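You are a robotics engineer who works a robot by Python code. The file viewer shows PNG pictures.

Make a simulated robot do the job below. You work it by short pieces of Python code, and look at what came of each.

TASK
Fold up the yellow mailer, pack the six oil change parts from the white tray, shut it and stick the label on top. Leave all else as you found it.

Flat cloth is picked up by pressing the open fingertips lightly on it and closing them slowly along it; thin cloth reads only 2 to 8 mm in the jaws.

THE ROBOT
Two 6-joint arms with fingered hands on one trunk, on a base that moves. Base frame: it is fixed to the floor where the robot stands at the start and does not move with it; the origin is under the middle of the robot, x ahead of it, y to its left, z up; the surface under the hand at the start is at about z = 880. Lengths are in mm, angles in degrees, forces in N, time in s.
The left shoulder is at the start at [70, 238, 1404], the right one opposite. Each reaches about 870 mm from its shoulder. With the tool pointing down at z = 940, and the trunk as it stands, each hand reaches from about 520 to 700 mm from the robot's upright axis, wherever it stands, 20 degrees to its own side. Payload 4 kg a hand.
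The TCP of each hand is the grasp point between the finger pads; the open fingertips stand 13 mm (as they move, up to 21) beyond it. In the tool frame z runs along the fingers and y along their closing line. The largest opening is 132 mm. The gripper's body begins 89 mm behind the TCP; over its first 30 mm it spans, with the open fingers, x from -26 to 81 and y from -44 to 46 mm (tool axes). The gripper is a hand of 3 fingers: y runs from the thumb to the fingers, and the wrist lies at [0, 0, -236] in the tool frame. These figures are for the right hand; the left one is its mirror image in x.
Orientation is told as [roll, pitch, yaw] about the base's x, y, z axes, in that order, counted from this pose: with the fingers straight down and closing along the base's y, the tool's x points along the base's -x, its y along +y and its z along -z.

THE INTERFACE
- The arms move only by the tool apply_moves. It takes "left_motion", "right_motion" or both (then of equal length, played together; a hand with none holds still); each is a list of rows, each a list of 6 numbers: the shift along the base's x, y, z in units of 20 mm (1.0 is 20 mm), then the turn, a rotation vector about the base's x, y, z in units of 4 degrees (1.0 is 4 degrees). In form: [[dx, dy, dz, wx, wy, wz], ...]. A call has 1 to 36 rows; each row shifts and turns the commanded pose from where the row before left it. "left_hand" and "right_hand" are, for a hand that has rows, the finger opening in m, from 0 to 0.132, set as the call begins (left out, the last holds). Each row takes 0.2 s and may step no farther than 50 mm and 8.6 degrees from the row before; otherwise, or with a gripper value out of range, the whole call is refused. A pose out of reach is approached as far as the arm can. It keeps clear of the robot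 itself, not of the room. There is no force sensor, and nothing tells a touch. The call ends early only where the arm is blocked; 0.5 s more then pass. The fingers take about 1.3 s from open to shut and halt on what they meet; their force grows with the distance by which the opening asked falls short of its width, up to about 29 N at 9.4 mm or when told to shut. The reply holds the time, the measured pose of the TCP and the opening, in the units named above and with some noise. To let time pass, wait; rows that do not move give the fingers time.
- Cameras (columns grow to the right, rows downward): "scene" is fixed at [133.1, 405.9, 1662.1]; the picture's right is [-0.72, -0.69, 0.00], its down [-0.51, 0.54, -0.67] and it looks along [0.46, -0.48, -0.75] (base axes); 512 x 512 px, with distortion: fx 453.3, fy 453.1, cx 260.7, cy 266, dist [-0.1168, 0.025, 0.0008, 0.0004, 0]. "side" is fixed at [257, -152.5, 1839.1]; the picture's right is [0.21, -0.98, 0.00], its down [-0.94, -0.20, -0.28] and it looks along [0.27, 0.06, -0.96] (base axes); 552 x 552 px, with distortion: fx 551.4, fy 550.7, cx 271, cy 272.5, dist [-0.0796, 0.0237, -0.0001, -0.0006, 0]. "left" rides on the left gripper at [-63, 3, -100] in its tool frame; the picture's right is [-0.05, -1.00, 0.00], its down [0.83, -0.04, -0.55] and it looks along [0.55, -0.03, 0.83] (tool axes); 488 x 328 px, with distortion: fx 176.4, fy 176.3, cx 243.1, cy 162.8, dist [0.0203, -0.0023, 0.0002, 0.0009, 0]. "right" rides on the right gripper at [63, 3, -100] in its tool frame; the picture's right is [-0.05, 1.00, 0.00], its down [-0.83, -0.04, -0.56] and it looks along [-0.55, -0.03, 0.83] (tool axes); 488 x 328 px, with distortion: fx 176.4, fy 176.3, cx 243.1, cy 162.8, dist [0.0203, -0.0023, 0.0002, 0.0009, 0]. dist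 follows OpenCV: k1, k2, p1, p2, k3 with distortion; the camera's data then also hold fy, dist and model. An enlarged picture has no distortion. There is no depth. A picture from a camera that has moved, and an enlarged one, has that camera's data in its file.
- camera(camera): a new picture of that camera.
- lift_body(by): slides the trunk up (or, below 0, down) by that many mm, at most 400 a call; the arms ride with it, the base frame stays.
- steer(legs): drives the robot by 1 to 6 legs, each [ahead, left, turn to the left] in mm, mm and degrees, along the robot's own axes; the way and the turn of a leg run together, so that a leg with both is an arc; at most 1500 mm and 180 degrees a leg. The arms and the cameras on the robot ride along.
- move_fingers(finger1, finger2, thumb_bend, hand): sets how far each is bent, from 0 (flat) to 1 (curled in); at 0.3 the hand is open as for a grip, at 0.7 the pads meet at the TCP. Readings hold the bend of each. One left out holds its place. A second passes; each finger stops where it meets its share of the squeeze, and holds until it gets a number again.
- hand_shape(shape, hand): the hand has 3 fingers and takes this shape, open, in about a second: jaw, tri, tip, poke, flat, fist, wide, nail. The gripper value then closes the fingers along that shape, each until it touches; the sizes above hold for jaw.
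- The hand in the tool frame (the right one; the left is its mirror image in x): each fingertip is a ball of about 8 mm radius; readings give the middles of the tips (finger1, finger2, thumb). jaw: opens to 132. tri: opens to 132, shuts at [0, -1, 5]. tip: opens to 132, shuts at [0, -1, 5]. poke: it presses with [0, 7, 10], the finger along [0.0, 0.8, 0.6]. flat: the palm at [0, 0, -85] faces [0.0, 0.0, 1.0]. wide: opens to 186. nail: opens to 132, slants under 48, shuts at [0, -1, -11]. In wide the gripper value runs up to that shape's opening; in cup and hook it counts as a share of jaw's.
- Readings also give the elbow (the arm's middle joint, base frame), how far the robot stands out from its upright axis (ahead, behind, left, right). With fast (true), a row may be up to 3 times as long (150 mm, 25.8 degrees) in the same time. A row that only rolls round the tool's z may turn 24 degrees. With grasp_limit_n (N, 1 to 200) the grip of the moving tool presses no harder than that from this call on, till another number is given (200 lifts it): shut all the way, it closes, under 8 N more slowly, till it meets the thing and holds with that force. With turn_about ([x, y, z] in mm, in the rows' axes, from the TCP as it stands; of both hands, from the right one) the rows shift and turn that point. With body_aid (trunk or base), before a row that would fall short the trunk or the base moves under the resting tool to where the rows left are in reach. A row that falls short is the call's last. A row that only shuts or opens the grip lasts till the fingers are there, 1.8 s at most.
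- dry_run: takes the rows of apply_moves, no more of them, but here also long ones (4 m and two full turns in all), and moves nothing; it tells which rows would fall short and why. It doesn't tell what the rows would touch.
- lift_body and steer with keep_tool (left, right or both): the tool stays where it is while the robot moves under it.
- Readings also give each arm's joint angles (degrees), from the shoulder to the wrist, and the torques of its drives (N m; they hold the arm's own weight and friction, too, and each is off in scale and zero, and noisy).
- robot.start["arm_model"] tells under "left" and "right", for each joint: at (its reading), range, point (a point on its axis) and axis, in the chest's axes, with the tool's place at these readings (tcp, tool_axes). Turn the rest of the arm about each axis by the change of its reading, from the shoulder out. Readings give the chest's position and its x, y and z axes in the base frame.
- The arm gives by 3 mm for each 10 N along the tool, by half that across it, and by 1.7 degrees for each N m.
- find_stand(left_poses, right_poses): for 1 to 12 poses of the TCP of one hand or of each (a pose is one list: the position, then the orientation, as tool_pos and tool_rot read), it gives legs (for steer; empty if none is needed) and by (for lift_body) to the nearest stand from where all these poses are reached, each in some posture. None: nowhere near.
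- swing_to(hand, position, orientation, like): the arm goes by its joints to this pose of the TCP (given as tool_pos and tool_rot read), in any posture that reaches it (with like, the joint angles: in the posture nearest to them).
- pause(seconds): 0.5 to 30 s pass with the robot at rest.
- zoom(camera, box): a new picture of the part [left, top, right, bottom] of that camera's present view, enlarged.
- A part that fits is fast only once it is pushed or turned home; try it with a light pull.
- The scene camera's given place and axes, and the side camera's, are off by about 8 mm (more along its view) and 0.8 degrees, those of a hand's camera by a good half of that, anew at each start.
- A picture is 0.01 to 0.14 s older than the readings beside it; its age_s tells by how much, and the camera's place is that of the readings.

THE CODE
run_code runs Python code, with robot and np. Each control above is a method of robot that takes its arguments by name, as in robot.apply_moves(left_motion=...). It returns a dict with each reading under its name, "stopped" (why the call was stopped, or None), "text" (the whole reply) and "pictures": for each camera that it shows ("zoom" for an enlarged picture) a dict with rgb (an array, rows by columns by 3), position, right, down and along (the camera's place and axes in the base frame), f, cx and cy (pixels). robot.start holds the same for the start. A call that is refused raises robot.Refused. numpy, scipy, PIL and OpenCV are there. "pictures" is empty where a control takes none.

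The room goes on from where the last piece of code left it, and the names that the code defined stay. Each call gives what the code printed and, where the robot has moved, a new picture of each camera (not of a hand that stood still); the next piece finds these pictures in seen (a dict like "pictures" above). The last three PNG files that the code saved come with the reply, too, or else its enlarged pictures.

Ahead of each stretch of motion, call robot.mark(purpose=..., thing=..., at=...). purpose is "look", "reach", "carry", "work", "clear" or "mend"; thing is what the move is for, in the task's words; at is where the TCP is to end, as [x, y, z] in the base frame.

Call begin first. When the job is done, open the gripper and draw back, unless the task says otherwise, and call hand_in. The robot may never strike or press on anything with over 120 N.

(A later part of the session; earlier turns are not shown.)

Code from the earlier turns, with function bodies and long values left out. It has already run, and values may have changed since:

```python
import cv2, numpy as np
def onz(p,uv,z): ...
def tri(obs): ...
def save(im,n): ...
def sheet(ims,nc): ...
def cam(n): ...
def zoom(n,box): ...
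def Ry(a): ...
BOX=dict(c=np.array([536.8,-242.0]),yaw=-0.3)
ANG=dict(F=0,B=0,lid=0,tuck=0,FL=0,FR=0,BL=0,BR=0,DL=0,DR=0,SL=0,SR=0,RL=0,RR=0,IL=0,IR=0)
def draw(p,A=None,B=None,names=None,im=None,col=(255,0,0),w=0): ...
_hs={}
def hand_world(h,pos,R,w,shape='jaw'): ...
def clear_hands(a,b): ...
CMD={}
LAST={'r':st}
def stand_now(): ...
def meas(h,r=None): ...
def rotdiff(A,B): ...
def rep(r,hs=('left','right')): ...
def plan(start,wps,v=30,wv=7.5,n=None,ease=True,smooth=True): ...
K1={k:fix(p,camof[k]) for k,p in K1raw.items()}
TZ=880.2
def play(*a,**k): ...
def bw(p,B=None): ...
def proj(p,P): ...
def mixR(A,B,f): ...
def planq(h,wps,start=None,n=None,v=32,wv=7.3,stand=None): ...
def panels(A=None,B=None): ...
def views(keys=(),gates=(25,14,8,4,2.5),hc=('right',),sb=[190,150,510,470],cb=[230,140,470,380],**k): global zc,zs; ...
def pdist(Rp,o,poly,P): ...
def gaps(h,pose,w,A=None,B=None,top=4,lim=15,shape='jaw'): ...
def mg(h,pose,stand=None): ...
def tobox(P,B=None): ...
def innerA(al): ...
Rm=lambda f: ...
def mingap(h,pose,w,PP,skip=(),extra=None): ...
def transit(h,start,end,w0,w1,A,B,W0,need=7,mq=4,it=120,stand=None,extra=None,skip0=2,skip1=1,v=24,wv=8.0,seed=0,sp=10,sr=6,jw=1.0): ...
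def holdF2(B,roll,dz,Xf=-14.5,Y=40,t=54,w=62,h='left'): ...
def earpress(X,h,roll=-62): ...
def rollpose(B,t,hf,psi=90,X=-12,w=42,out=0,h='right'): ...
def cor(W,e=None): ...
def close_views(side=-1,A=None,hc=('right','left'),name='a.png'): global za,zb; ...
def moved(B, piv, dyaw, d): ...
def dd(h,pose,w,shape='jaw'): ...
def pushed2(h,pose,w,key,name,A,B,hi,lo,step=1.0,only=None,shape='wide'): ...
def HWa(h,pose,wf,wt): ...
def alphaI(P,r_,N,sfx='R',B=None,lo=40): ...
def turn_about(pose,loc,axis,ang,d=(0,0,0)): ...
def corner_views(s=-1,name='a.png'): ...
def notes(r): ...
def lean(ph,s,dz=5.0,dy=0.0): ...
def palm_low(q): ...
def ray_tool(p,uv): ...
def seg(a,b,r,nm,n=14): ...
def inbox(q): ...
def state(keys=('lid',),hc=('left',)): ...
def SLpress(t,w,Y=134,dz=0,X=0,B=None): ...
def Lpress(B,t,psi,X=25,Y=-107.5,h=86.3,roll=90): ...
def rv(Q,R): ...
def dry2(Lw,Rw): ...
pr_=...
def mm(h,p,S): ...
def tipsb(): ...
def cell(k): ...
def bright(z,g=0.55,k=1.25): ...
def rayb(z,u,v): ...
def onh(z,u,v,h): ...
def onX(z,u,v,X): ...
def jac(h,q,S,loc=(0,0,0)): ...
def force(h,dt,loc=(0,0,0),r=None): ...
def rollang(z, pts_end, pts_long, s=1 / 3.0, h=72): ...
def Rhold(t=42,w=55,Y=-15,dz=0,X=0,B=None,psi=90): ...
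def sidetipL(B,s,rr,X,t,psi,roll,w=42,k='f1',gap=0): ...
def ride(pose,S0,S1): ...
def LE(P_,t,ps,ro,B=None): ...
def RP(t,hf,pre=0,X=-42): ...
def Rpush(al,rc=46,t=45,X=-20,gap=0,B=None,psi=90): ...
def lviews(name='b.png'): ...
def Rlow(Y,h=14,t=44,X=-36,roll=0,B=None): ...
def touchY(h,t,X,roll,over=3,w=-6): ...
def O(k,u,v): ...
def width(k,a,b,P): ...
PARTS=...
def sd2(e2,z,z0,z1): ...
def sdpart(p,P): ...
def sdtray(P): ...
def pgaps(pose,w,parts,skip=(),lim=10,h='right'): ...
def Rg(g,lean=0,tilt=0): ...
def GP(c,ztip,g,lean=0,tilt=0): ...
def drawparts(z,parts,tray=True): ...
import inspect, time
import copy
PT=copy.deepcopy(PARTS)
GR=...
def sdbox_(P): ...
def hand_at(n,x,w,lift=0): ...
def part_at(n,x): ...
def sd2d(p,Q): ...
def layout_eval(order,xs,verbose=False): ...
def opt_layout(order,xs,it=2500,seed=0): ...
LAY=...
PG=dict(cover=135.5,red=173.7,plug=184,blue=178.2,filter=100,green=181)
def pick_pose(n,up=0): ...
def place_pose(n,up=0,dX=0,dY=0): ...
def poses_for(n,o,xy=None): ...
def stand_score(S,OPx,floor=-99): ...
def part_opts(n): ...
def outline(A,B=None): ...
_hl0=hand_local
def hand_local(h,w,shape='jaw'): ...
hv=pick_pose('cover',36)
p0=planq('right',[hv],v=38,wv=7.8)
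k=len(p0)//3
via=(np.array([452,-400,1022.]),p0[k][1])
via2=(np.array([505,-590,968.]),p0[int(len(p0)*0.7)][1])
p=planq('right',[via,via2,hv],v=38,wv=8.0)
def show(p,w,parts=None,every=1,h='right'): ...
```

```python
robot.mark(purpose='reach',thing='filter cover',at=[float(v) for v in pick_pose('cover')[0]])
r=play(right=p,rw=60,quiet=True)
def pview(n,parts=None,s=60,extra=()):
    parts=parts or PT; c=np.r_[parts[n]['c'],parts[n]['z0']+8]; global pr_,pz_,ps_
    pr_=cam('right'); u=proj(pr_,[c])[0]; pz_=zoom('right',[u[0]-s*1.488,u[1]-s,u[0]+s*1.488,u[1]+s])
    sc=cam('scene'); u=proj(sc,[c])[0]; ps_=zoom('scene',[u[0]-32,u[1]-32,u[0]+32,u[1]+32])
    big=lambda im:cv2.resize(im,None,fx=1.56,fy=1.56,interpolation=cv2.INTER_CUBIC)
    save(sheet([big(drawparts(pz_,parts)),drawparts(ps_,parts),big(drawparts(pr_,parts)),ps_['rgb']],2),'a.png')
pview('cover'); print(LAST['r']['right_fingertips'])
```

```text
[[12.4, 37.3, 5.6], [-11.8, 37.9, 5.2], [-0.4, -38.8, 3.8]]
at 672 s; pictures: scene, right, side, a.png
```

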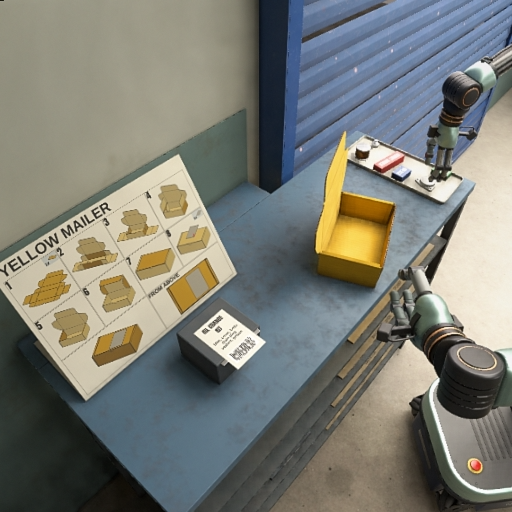

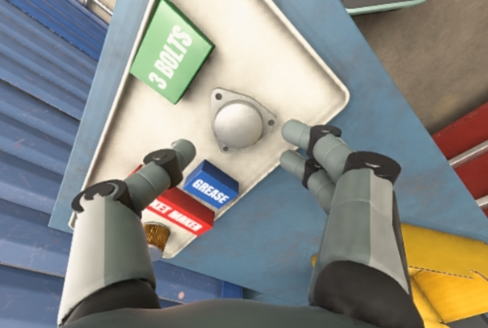

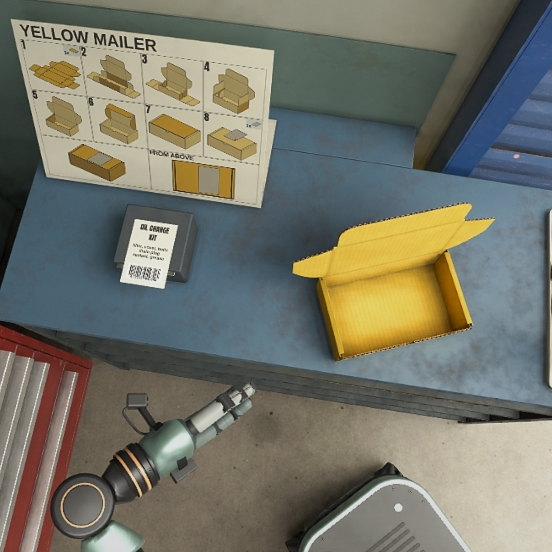

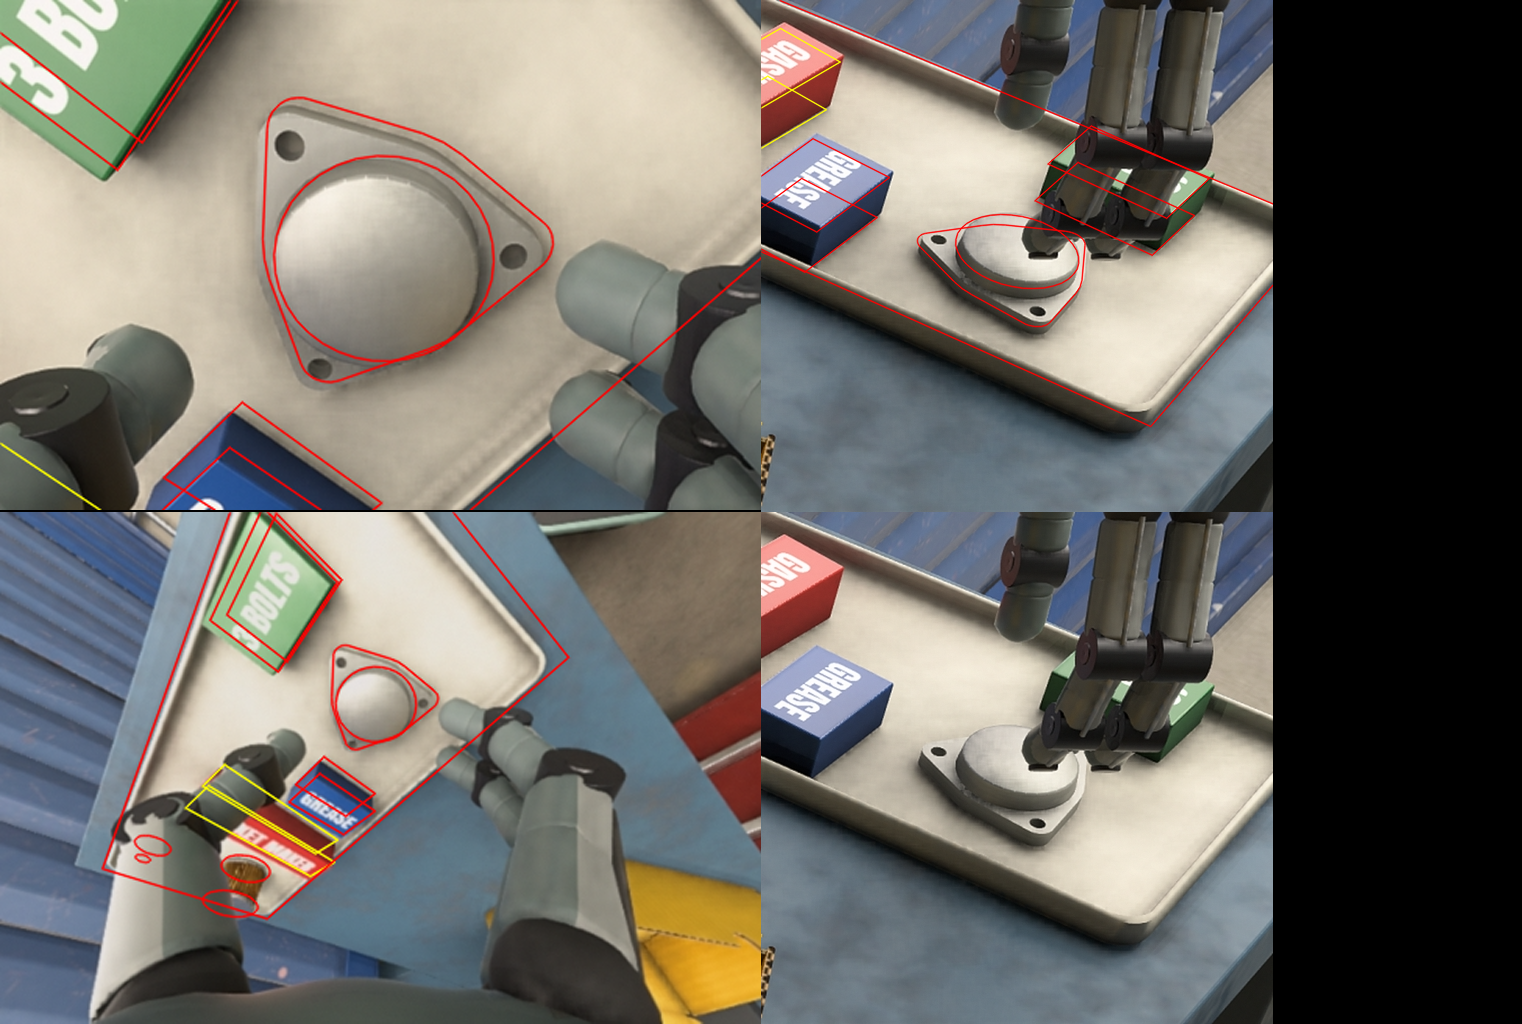

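```python
Hn={'135':(513/1.56,256/1.56),'15':(320/1.56,368/1.56),'254':(290/1.56,145/1.56)}
Hr={'135':(848-512,100),'15':(837-512,199),'254':(733-512,134)}
Hs={'135':(276,311),'15':(177,239)}
Hl={'135':(1381-1024,1279-1024),'15':(1248-1024,1217-1024)}
Hs2={'135':(1289-1024,837-512),'15':(1215-1024,782-512),'254':(1317-1024,783-512)}
for k in Hn:
    print(k,'now+r',*[np.round(v,1) for v in tri([(pz_,Hn[k]),(K1['tray_r1'],Hr[k])])])
    print(k,'now+s2',*[np.round(v,1) for v in tri([(pz_,Hn[k]),(K1['tray_s2'],Hs2[k])])])
    if k in Hs:
        print(k,'now+s',*[np.round(v,1) for v in tri([(pz_,Hn[k]),(ps_,Hs[k])])])
        print(k,'now+l',*[np.round(v,1) for v in tri([(pz_,Hn[k]),(K1['tray_l2'],Hl[k])])])
for z in (886,888,890,892):
    for nm,p_,H in (('now',pz_,Hn),('r',K1['tray_r1'],Hr),('s2',K1['tray_s2'],Hs2)):
        Q=onz(p_,[H[k] for k in ('135','15','254')],z); print(z,nm,np.round(Q.mean(0)[:2],1),np.round(np.linalg.norm(Q-Q.mean(0),axis=1),1),np.round(np.degrees(np.arctan2(*(Q-Q.mean(0))[:,1::-1].T)),1))
print(meas('right')[0]-CMD['right'][0],rotdiff(meas('right')[1],CMD['right'][1]),pz_['position'],K1['tray_r1']['position'])
```

```text
135 now+r [ 488.2 -639.2  891. ] [0.4 0.4]
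135 now+s2 [ 487.2 -639.2  890.9] [1.4 1.4]
135 now+s [ 487.1 -639.3  890.9] [1.5 1.5]
135 now+l [ 487.6 -638.9  891. ] [1. 1.]
15 now+r [ 536.8 -651.4  890.6] [0.4 0.4]
15 now+s2 [ 535.5 -651.7  891.7] [1. 1.]
15 now+s [ 535.4 -651.6  891.3] [1.3 1.3]
15 now+l [ 535.9 -651.4  891.1] [1. 1.]
254 now+r [ 502.3 -687.3  889.9] [0.2 0.2]
254 now+s2 [ 499.9 -687.6  891.1] [2.2 2.2]
886 now [ 511.  -657.8] [29.9 29.9 29.9] [ 135.7   15.8 -104.1]
886 r [ 511.9 -660.9] [29.1 29.2 29.1] [ 136.1   15.9 -104.2]
886 s2 [ 508.3 -666.1] [29.  29.8 29.2] [ 134.8   14.3 -106.8]
888 now [ 510.3 -658.3] [29.5 29.5 29.6] [ 135.7   15.8 -104.1]
888 r [ 510.5 -660.2] [28.9 29.  28.9] [ 136.1   15.9 -104.2]
888 s2 [ 507.4 -663.4] [29.  29.7 29.1] [ 134.8   14.3 -106.8]
890 now [ 509.6 -658.9] [29.1 29.1 29.2] [ 135.7   15.8 -104.1]
890 r [ 509.1 -659.6] [28.7 28.8 28.6] [ 136.1   15.9 -104.2]
890 s2 [ 506.4 -660.7] [28.9 29.7 29.1] [ 134.8   14.3 -106.8]
892 now [ 508.9 -659.5] [28.8 28.7 28.8] [ 135.7   15.8 -104.1]
892 r [ 507.7 -658.9] [28.5 28.6 28.4] [ 136.1   15.9 -104.2]
892 s2 [ 505.5 -657.9] [28.8 29.6 29. ] [ 134.8   14.3 -106.8]
[ 0.08 -1.02 -0.39] [-0.    0.28 -0.29] [ 458.61 -702.02 1039.22] [ 312.34 -568.46 1168.64]
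at 672 s; pictures: none, as the robot has not moved
```

```python
PT['cover'].update(c=[509.4,-659.1],yaw=135.8,z0=885.2); PG['cover']=135.8
for n in PT:
    if n!='cover': PT[n]['z0']=885.0
GR['cover']['ht']=13.3
g=pick_pose('cover'); err=meas('right')[0]-CMD['right'][0]
g=(g[0]-err*[0.7,0.7,0],g[1])
p=plan(CMD['right'],[g],n=4)
r=play(right=p,quiet=True); rep(r,('right',))
robot.mark(purpose='reach',thing='filter cover',at=[float(v) for v in g[0]])
r=play(right=[g],rw=24,quiet=True,grasp_limit_n=12); rep(r,('right',)); print(r['right_fingertips'])
pview('cover')
```

```text
t 672.7 stopped None stand [ -51.7 -562.3   48.    49.2]
right [ 510.4 -658.9  901.4] w 59.4 q [-29  55 100  51 -64 -79]  err [ 1.23 -0.33 -1.89] rot [-0.01  0.57 -0.08]
t 673.9 stopped None stand [ -51.7 -562.3   48.    49.2]
right [ 510.5 -659.2  901.7] w 41.5 q [-29  56 100  51 -64 -79]  err [ 1.33 -0.63 -1.59] rot [ 0.06  0.5  -0.08]
[[12.0, 28.8, 6.4], [-12.4, 29.5, 5.5], [-0.3, -29.3, 2.8]]
at 674 s; pictures: scene, right, side, a.png
```

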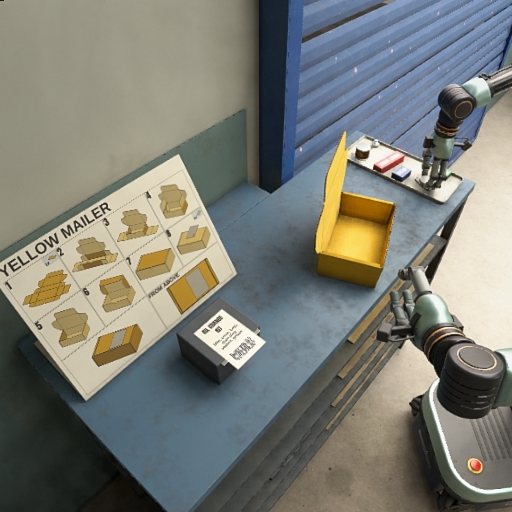

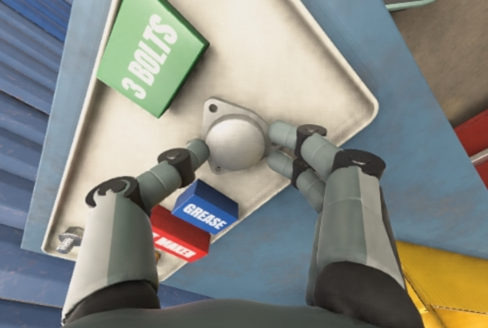

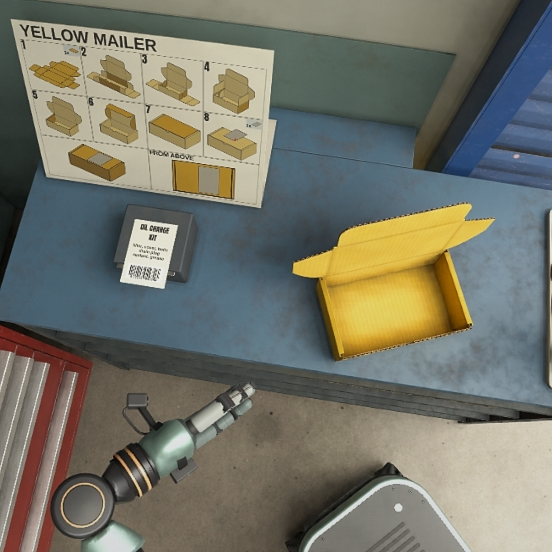

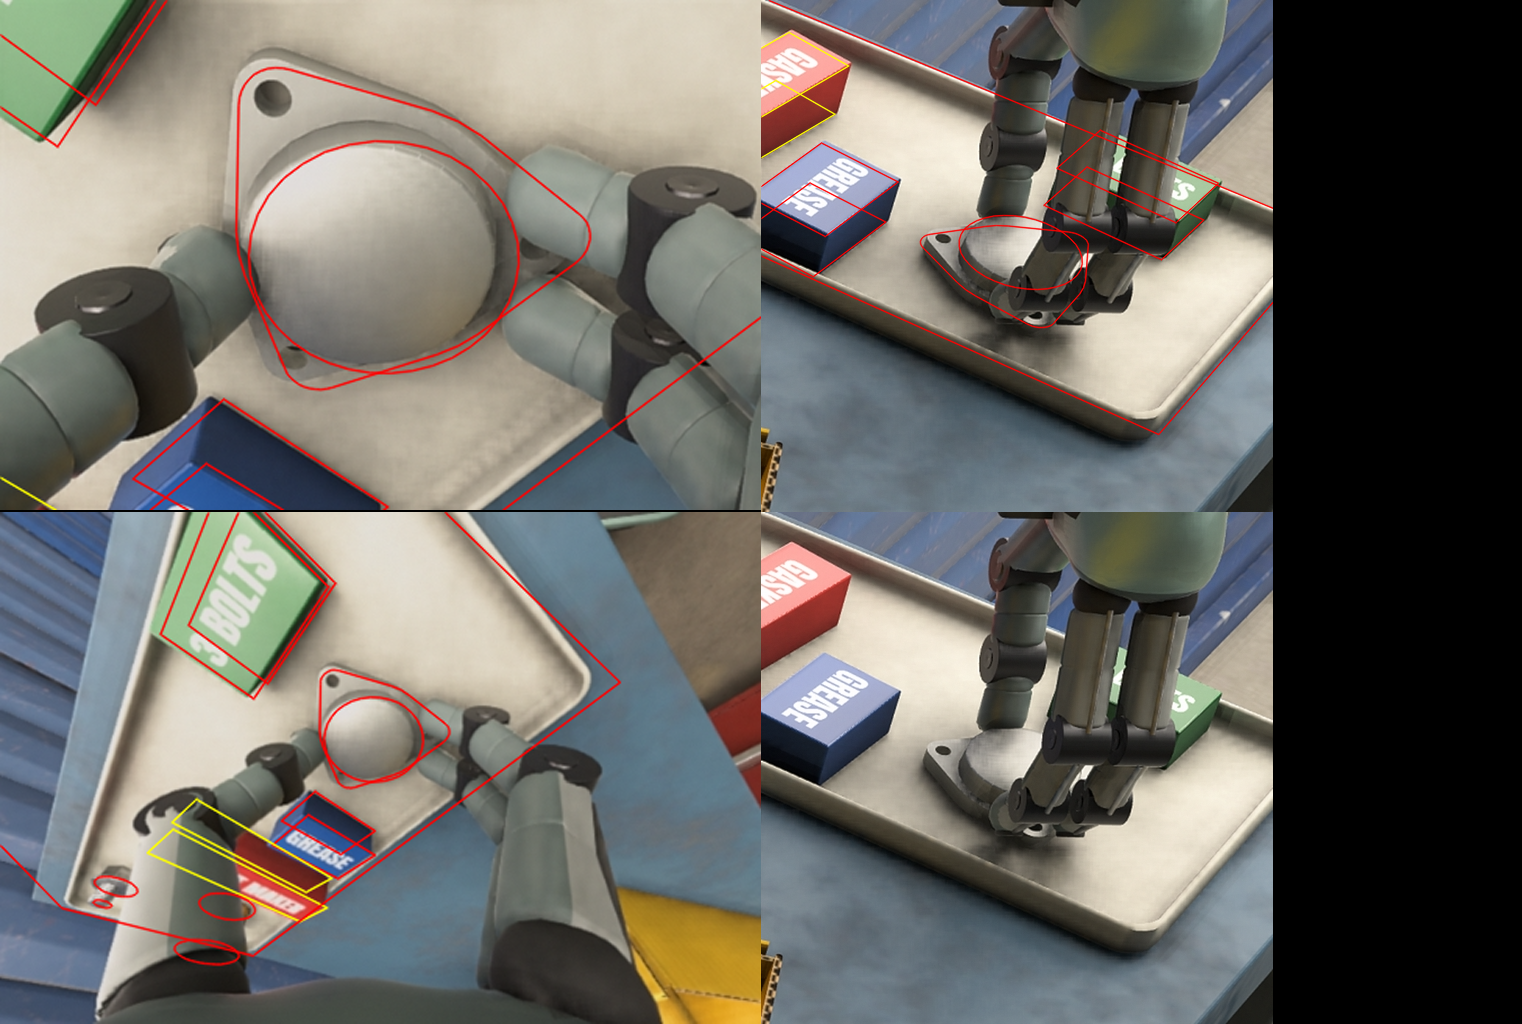

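```python
G0=meas('right')
robot.mark(purpose='carry',thing='filter cover',at=[float(v) for v in place_pose('cover')[0]])
c=CMD['right']; r=play(right=[(c[0]+[0,0,7],c[1]),(c[0]+[0,2,20],c[1])],quiet=True); rep(r,('right',)); print(r['right_fingertips'])
P2=copy.deepcopy(PT); m=meas('right'); P2['cover']['c']=list(np.array(PT['cover']['c'])+(m[0]-G0[0])[:2]); P2['cover']['z0']+=(m[0]-G0[0])[2]
old=pz_; pview('cover',P2)
```

```text
t 674.8 stopped None stand [ -51.7 -562.3   48.    49.1]
right [ 509.5 -655.8  923.7] w 41.5 q [-32  61 104  54 -63 -75]  err [0.33 0.77 0.41] rot [-0.01  0.42  0.01]
[[12.0, 28.8, 6.4], [-12.4, 29.5, 5.5], [-0.3, -29.3, 2.8]]
at 675 s; pictures: scene, right, side, a.png
```

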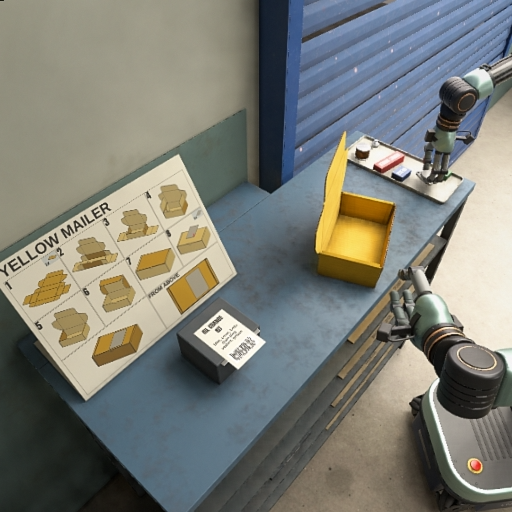

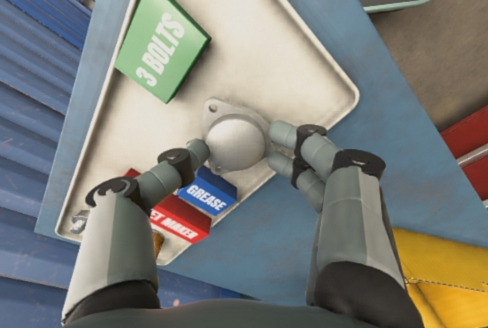

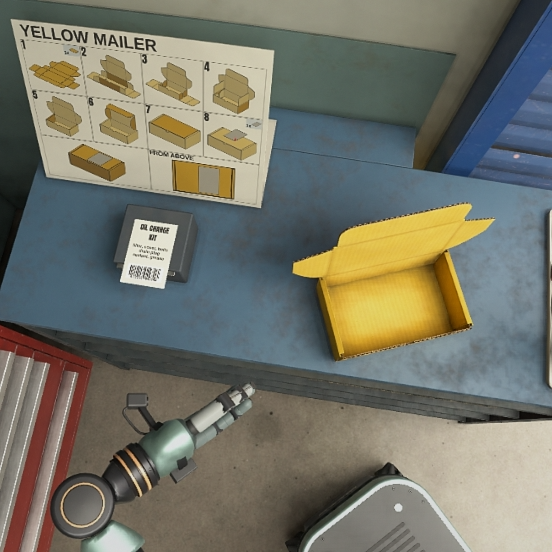

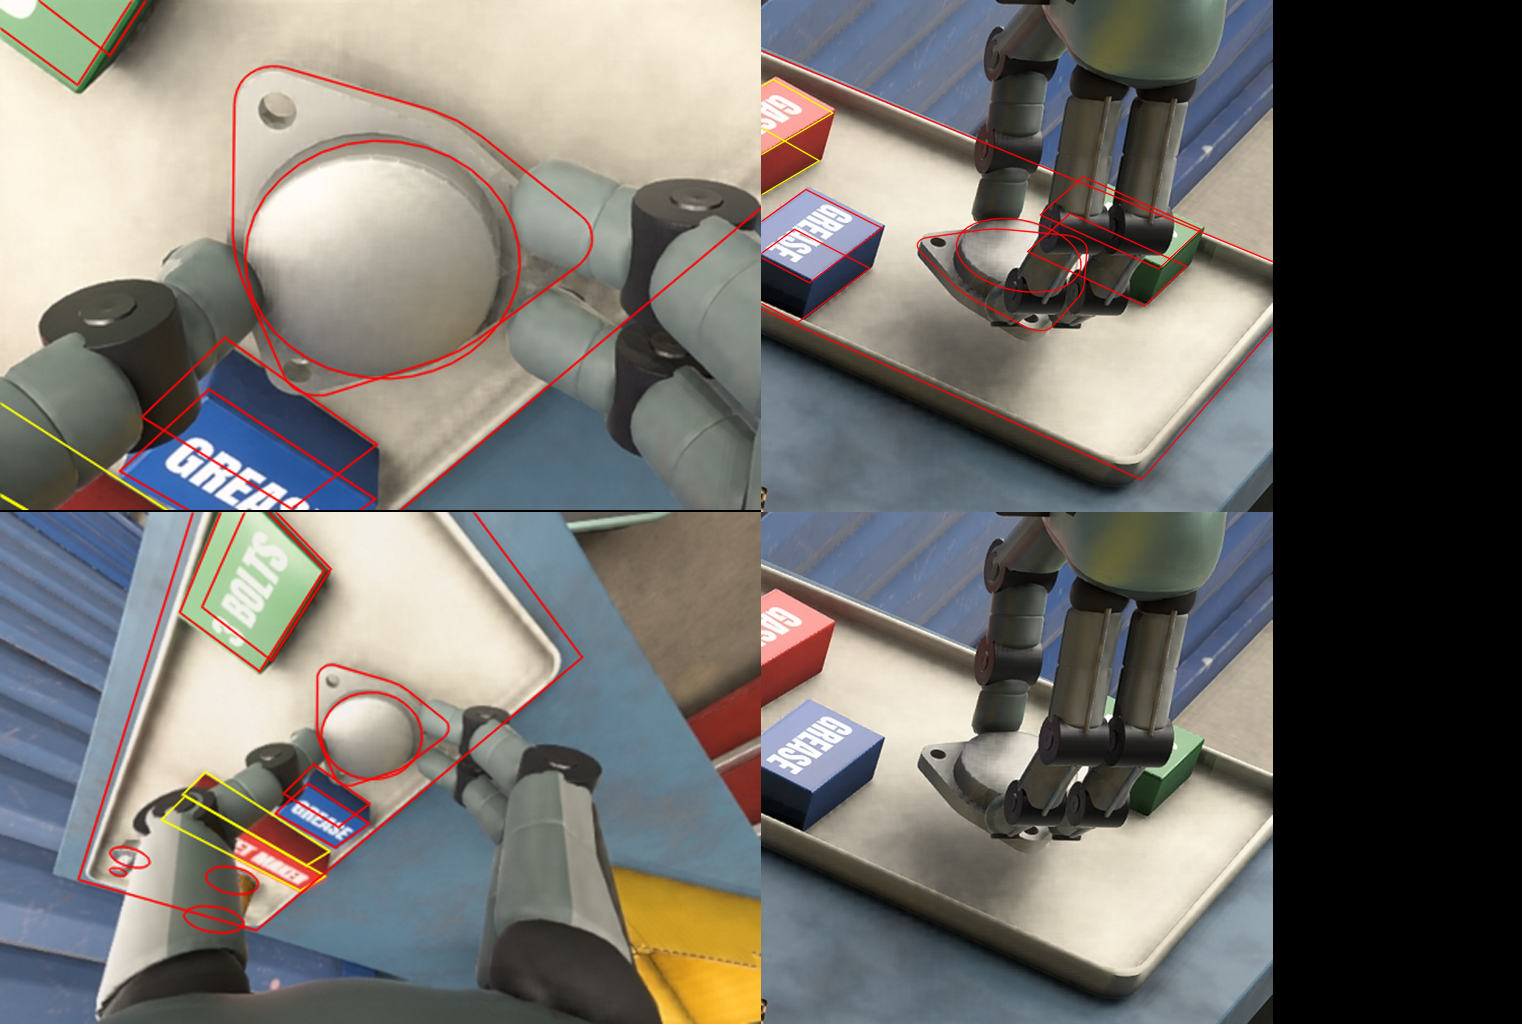

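```python
views(('lid','F','B'),hc=('left',),sb=[280,180,510,390],cb=[280,120,430,300])
def held_pts(n,Gp,part=None):
    p=part or PT[n]; O=outline(p); Q=np.r_[np.c_[O,0*O[:,0]+p['z0']],np.c_[O,0*O[:,0]+p['z0']+(p['h'] if p['k']!='cover' else 5.5)]]
    return (Q-Gp[0])@Gp[1]
def held_gap(L,pose,parts={}):
    P=pose[0]+L@pose[1].T; o=[]
    for nm,(Rp,oo,poly) in panels(ANG,BOX).items():
        if nm!='base': o.append((round(float(pdist(Rp,oo,poly,P)[0].min()-1.25),1),nm))
    for nm,q in parts.items(): o.append((round(float(sdpart(q,P).min()),1),nm))
    return min(o)
def BP(X,Y,hh,R): return (bw([X,Y,hh]),R)
L=held_pts('cover',G0)
gp=place_pose('cover'); gp=(np.r_[gp[0][:2],901.0],gp[1]); print(np.round(tobox(gp[0]),1))
Rm=mixR(CMD['right'][1],gp[1],0.35) if 'mixR' in globals() else None
W=[(np.array([505,-560,972.]),Rm),BP(-8,-120,114,mixR(CMD['right'][1],gp[1],0.7)),BP(12,-10,100,gp[1]),BP(24,15,55,gp[1]),(gp[0]+[0,0,9],gp[1])]
p=plan(CMD['right'],W,v=34,wv=6)
rest={k:v for k,v in PT.items() if k!='cover'}
for i,x in enumerate(p): print(i,np.round(tobox(x[0])).astype(int),mg('right',x),gaps('right',x,42,top=1,lim=40),held_gap(L,x,rest))
```

```text
box [ 509.45 -312.4    25.07] {'lid': (-2.5, 11), 'F': (83.3, 133), 'B': (88.7, 0)} n 774 rms 1.08
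[27.3 16.  20.8]
0 [-142 -299   52] (36, [-29, 60, 105, 53, -66, -72]) [(37.4, 'bench', 'f1tip')] (24.4, 'blue')
1 [-132 -275   67] (36, [-25, 56, 107, 50, -73, -69]) [] (36.5, 'blue')
2 [-122 -250   81] (34, [-19, 51, 109, 47, -80, -67]) [] (52.0, 'blue')
3 [-111 -226   91] (27, [-13, 45, 109, 42, -87, -66]) [] (70.6, 'blue')
4 [ -96 -203   98] (21, [-7, 39, 107, 37, -93, -66]) [] (62.1, 'F')
5 [ -74 -183  104] (17, [-1, 33, 104, 33, -98, -67]) [(38.5, 'SR', 'f2tip', 98, -65)] (37.9, 'SR')
6 [ -49 -164  109] (14, [6, 28, 99, 28, -101, -69]) [(29.7, 'RR', 'f2tip', -17, -39)] (25.0, 'RR')
7 [ -26 -144  113] (12, [11, 24, 94, 23, -102, -70]) [(26.5, 'RR', 'f1tip', 0, -39)] (23.4, 'IR')
8 [  -9 -121  114] (12, [16, 19, 89, 18, -103, -70]) [(30.0, 'IR', 'f1tip', -37, -21)] (24.8, 'IR')
9 [  0 -93 113] (12, [20, 15, 86, 13, -103, -68]) [(28.7, 'RR', 'thtip', -6, 0)] (24.0, 'IR')
10 [  4 -60 110] (12, [22, 9, 83, 8, -102, -67]) [(28.2, 'IR', 'thtip', -34, 3)] (30.2, 'IR')
11 [  7 -30 105] (14, [25, 5, 79, 3, -101, -64]) [(26.7, 'tuck', 'block', 18, -31)] (31.1, 'lid')
12 [13 -7 99] (16, [27, 2, 74, 1, -98, -62]) [(20.1, 'tuck', 'block', 12, -10)] (24.9, 'lid')
13 [21  9 74] (22, [30, 1, 65, -1, -93, -62]) [(10.6, 'lid', 'block', 117, 6)] (16.0, 'B')
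14 [25 16 45] (23, [32, 0, 57, -1, -86, -61]) [(4.6, 'lid', 'block', 88, 12)] (11.2, 'B')
15 [27 16 30] (20, [33, 0, 52, -1, -83, -61]) [(1.6, 'lid', 'block', 73, 12)] (8.8, 'B')
at 675 s; pictures: a.png
```

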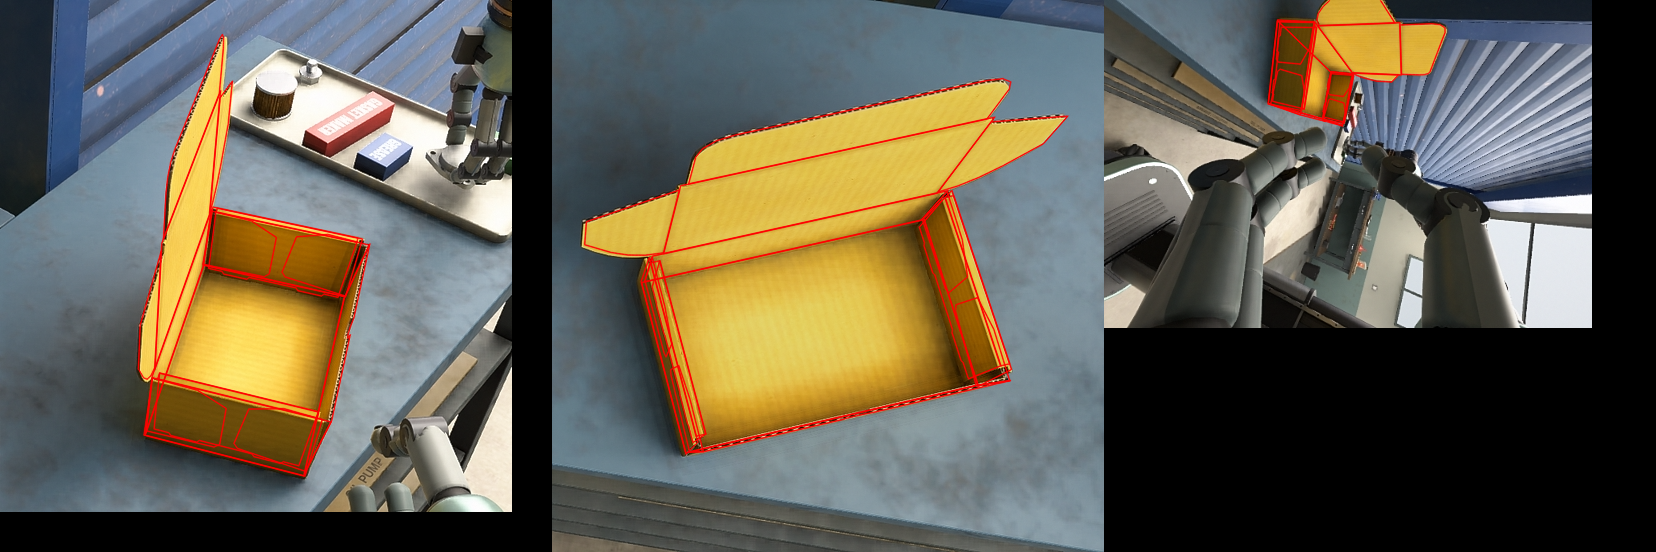

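```python
R_=gp[1]@Ry(-1.5); gp=(gp[0],R_)
W=[(np.array([505,-560,972.]),Rm),BP(-8,-120,114,mixR(CMD['right'][1],gp[1],0.7)),BP(12,-10,100,gp[1]),BP(24,15,55,gp[1]),(gp[0]+[0,0,12],gp[1])]
p=plan(CMD['right'],W,v=34,wv=6)+[(gp[0]+[0,0,4],R_),gp]
robot.mark(purpose='carry',thing='filter cover',at=[float(v) for v in gp[0]])
r=play(right=p,quiet=True); rep(r,('right',)); print(r['right_fingertips'])
INB={}
def inbox(n,Gp,pose,part=None,z0=None):
    p=dict(part or PT[n]); c=pose[0]+pose[1]@(Gp[1].T@(np.r_[p['c'],p['z0']]-Gp[0])); D=pose[1]@Gp[1].T
    p['c']=list(c[:2]); p['yaw']+=np.degrees(np.arctan2(D[1,0],D[0,0])); print('bottom z',round(c[2],1)); p['z0']=z0 or TZ+2.5; INB[n]=p; return p
inbox('cover',G0,meas('right'))
def bview():
    a=cam('right'); b=zoom('side',[280,180,510,390]); c=zoom('scene',[290,170,410,290])
    save(sheet([cv2.resize(drawparts(dict(a,rgb=draw(a)),INB,False),None,fx=1.6,fy=1.6),drawparts(b,INB,False),cv2.resize(a['rgb'],None,fx=1.6,fy=1.6),drawparts(c,INB,False)],2),'a.png')
bview()
```

```text
t 678.8 stopped None stand [ -51.7 -562.3   48.    48.9]
right [ 528.4 -285.6  902.8] w 41.4 q [ 31   0  54  -2 -81 -61]  err [1.05 0.74 1.8 ] rot [-0.07  0.19  0.03]
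[[12.0, 29.4, 4.8], [-12.4, 29.5, 5.5], [-0.4, -27.2, 2.6]]
bottom z 886.3
at 679 s; pictures: scene, right, side, a.png
```

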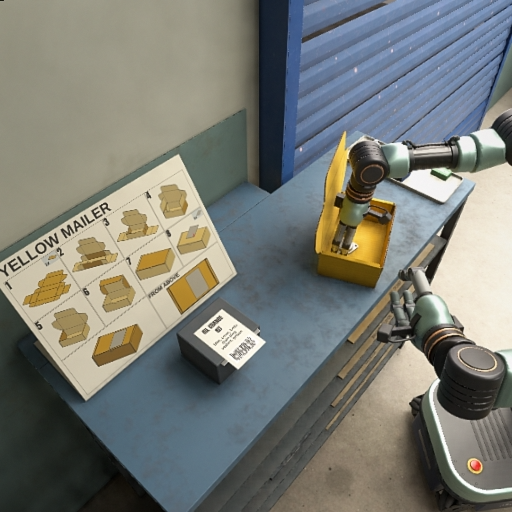

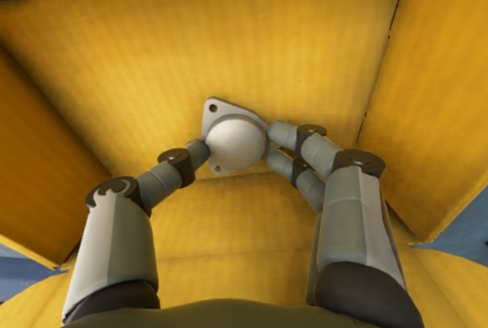

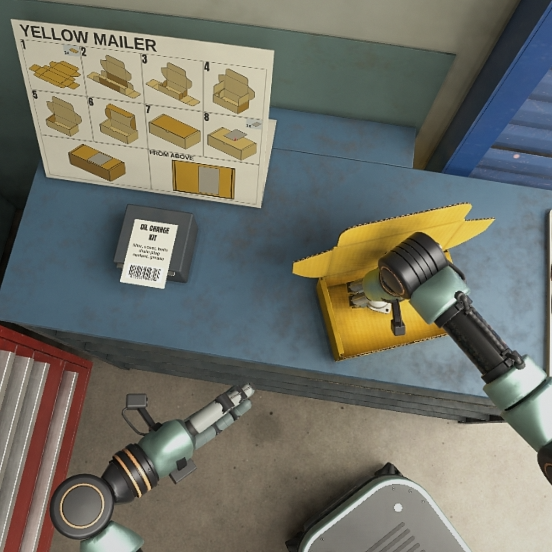

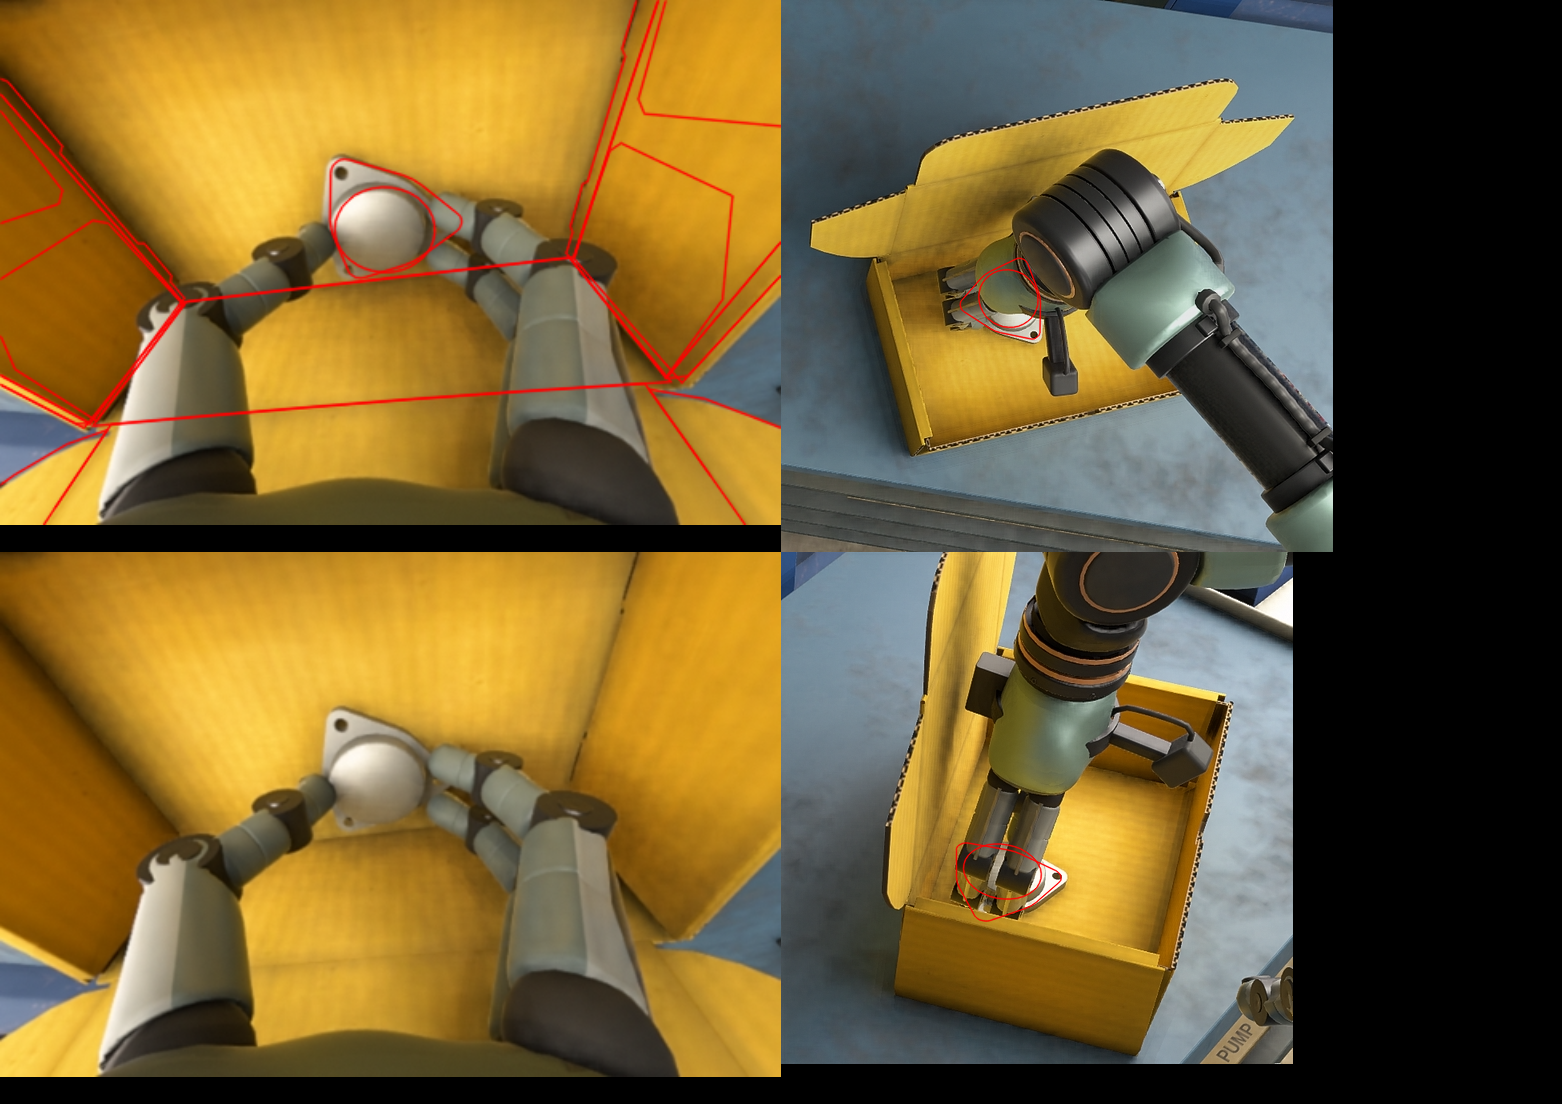

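```python
for n in ('green','blue','red','filter','plug'): PT[n]['c']=[PARTS[n]['c'][0]+2.3,PARTS[n]['c'][1]]
del_=PT.pop('cover'); PTc=del_
LAY['red']=[6.3,-35,90,-2,0,35]; GR['red']['ht']=13.5
g=pick_pose('red'); print(pgaps(g,44,PT,lim=20),mg('right',g))
hv=pick_pose('red',40); c=CMD['right']
W=[BP(22,14,60,c[1]),BP(8,-15,104,mixR(c[1],hv[1],0.08)),BP(-12,-125,112,mixR(c[1],hv[1],0.35)),BP(-25,-270,100,mixR(c[1],hv[1],0.75)),hv]
p=[c]+plan(c,W,v=38,wv=7)
show(p,54,{**PT,**{k+'_in':v for k,v in INB.items()}})
q=place_pose('red'); print(mg('right',q),gaps('right',q,38),pgaps(q,38,INB,lim=20))
```

```text
[(3.2, 'tray', 'f1tip'), (4.3, 'blue', 'f2tip'), (7.1, 'red', 'f1tip')] (28, [-5, 51, 69, 56, -71, -143])
0 [ 527 -286  901] (20, [32, 0, 52, -2, -80, -61]) [(3.9, 'base', 'f1tip', 19, 52)] [(1.0, 'cover_in', 'f1tip')]
1 [ 525 -287  918] (22, [31, 0, 57, -2, -84, -61]) [(7.4, 'lid', 'block', 81, 13)] [(13.2, 'cover_in', 'f1tip')]
2 [ 523 -293  948] (23, [29, 0, 65, -2, -91, -62]) [(13.3, 'lid', 'block', 112, 9)] []
3 [ 523 -312  978] (17, [26, 2, 75, 0, -98, -66]) [(23.5, 'tuck', 'block', 12, -6)] []
4 [ 524 -337  987] (14, [23, 5, 81, 3, -100, -70]) [(33.0, 'tuck', 'block', 20, -27)] []
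5 [ 531 -367  990] (13, [20, 9, 85, 8, -102, -75]) [(25.9, 'IR', 'thtip', -33, 1)] []
6 [ 542 -401  992] (12, [17, 15, 89, 14, -102, -80]) [(29.2, 'RR', 'thtip', -12, 0)] []
7 [ 552 -433  992] (13, [14, 21, 91, 20, -102, -84]) [(26.4, 'IR', 'f1tip', -35, -33)] []
8 [ 563 -463  991] (14, [12, 27, 92, 26, -100, -89]) [(27.1, 'RR', 'f2tip', -5, -18)] []
9 [ 574 -493  989] (17, [9, 32, 92, 32, -97, -94]) [] []
10 [ 586 -523  986] (20, [6, 38, 91, 38, -94, -100]) [] []
11 [ 597 -553  982] (24, [3, 43, 90, 44, -90, -107]) [] []
12 [ 606 -583  978] (28, [0, 48, 88, 49, -86, -113]) [] []
13 [ 614 -613  970] (32, [-3, 52, 86, 53, -82, -119]) [] []
14 [ 622 -642  961] (37, [-6, 55, 83, 57, -78, -126]) [] []
15 [ 629 -672  949] (38, [-9, 57, 79, 61, -74, -134]) [] []
16 [ 633 -687  943] (33, [-9, 58, 76, 62, -72, -138]) [] []
(25, [18, 4, 73, 3, -90, -68]) [(4.4, 'base', 'f1tip', -40, -7), (6.9, 'bench', 'f1tip'), (10.9, 'IR', 'th', 5, -30), (11.6, 'RR', 'th', 30, -30)] [(9.4, 'cover', 'f2tip')]
at 679 s; pictures: none, as the robot has not moved
```

```python
robot.mark(purpose='reach',thing='gasket maker (red box)',at=[float(v) for v in g[0]])
r=play(right=p,rw=53,quiet=True); rep(r,('right',))
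pview('red',s=70); ST={'red_h':(pr_,pz_,ps_)}
b=zoom('side',[280,180,510,390]); save(drawparts(dict(b,rgb=draw(b)),INB,False),'b.png')
```

```text
t 683.3 stopped None stand [ -51.7 -562.3   48.    48. ]
right [ 633.4 -687.   940.5] w 53.6 q [ -10   58   77   62  -72 -138]  err [ 0.86 -0.14 -2.8 ] rot [-0.07  0.31 -0.19]
at 683 s; pictures: scene, right, side, a.png, b.png
```

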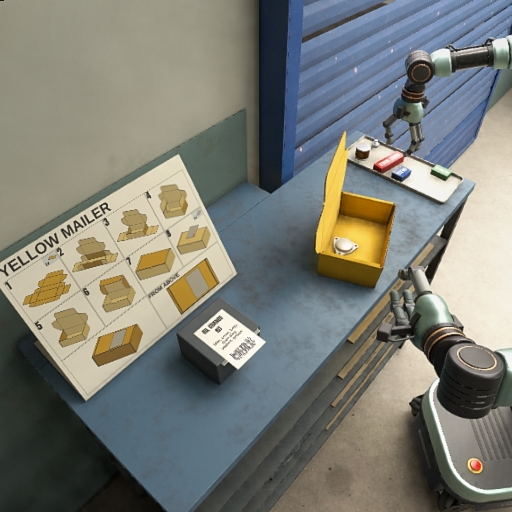

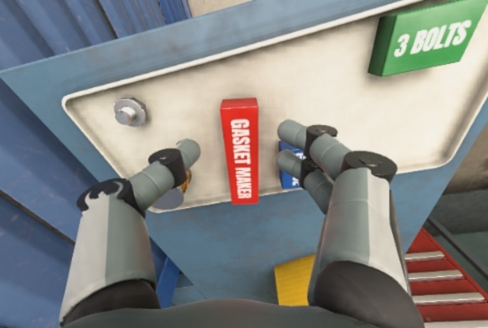

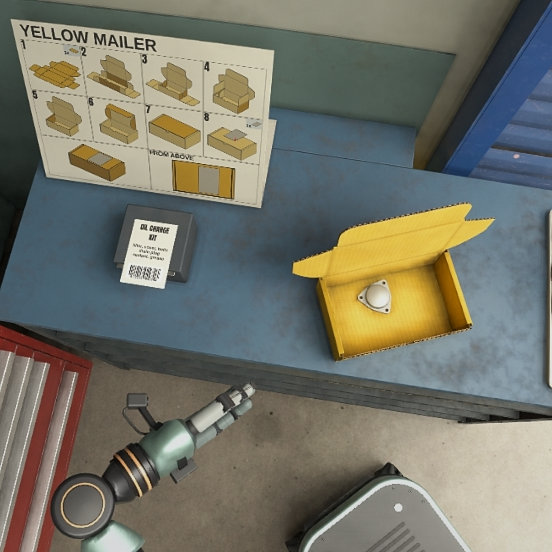

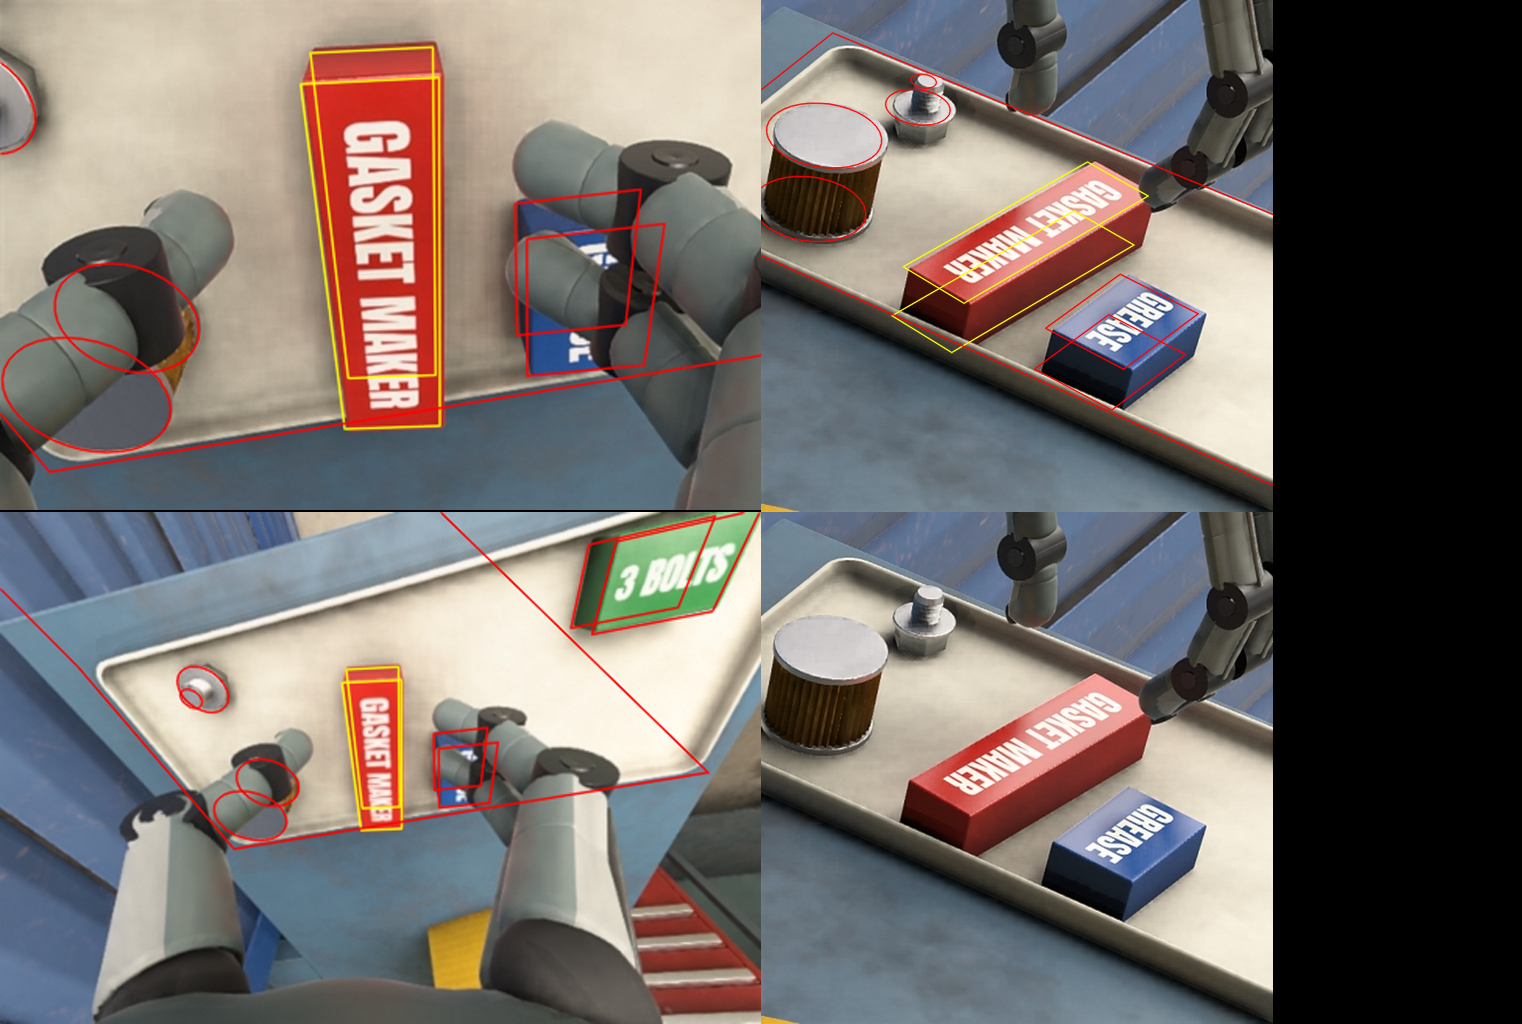

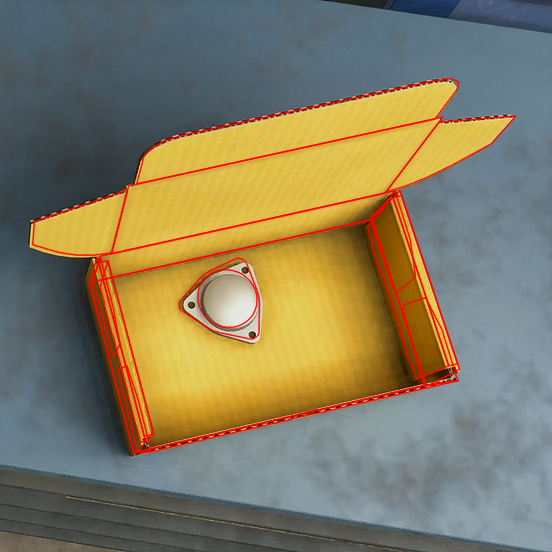

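```python
PT['red']['c']=[635.7,-652.1]; LAY['red'][5]=35.5
def grab(n,wopen,wclose,lim=14,nrow=4,ez=None,via=()):
    g=pick_pose(n); err=meas('right')[0]-CMD['right'][0]; e=err*[0.7,0.7,0.6] if ez is None else np.r_[err[:2]*0.7,ez]
    g=(g[0]-e,g[1]); print('gaps',pgaps((g[0]+e,g[1]),wopen,PT,lim=12))
    r=play(right=plan(CMD['right'],list(via)+[g],n=nrow),rw=wopen,quiet=True); rep(r,('right',))
    r=play(right=[g],rw=wclose,quiet=True,grasp_limit_n=lim); rep(r,('right',)); print(r['right_fingertips'])
    return meas('right')
G0=grab('red',44,10,lim=18)
pview('red',s=70)
```

```text
gaps [(3.2, 'tray', 'f1tip'), (5.0, 'blue', 'f2tip'), (7.1, 'red', 'thtip')]
t 684.6 stopped None stand [ -51.7 -562.3   48.    48. ]
right [ 632.4 -686.9  905.8] w 43.7 q [  -6   52   70   57  -71 -142]  err [1.22 0.55 0.82] rot [-0.07  0.31 -0.19]
t 685.8 stopped None stand [ -51.7 -562.3   48.    48. ]
right [ 632.1 -686.7  905.7] w 27.5 q [  -6   52   70   57  -71 -142]  err [0.92 0.75 0.72] rot [-0.08  0.21 -0.19]
[[12.3, 21.7, 5.1], [-11.5, 20.2, 4.4], [1.1, -20.0, 2.7]]
at 686 s; pictures: scene, right, side, a.png
```

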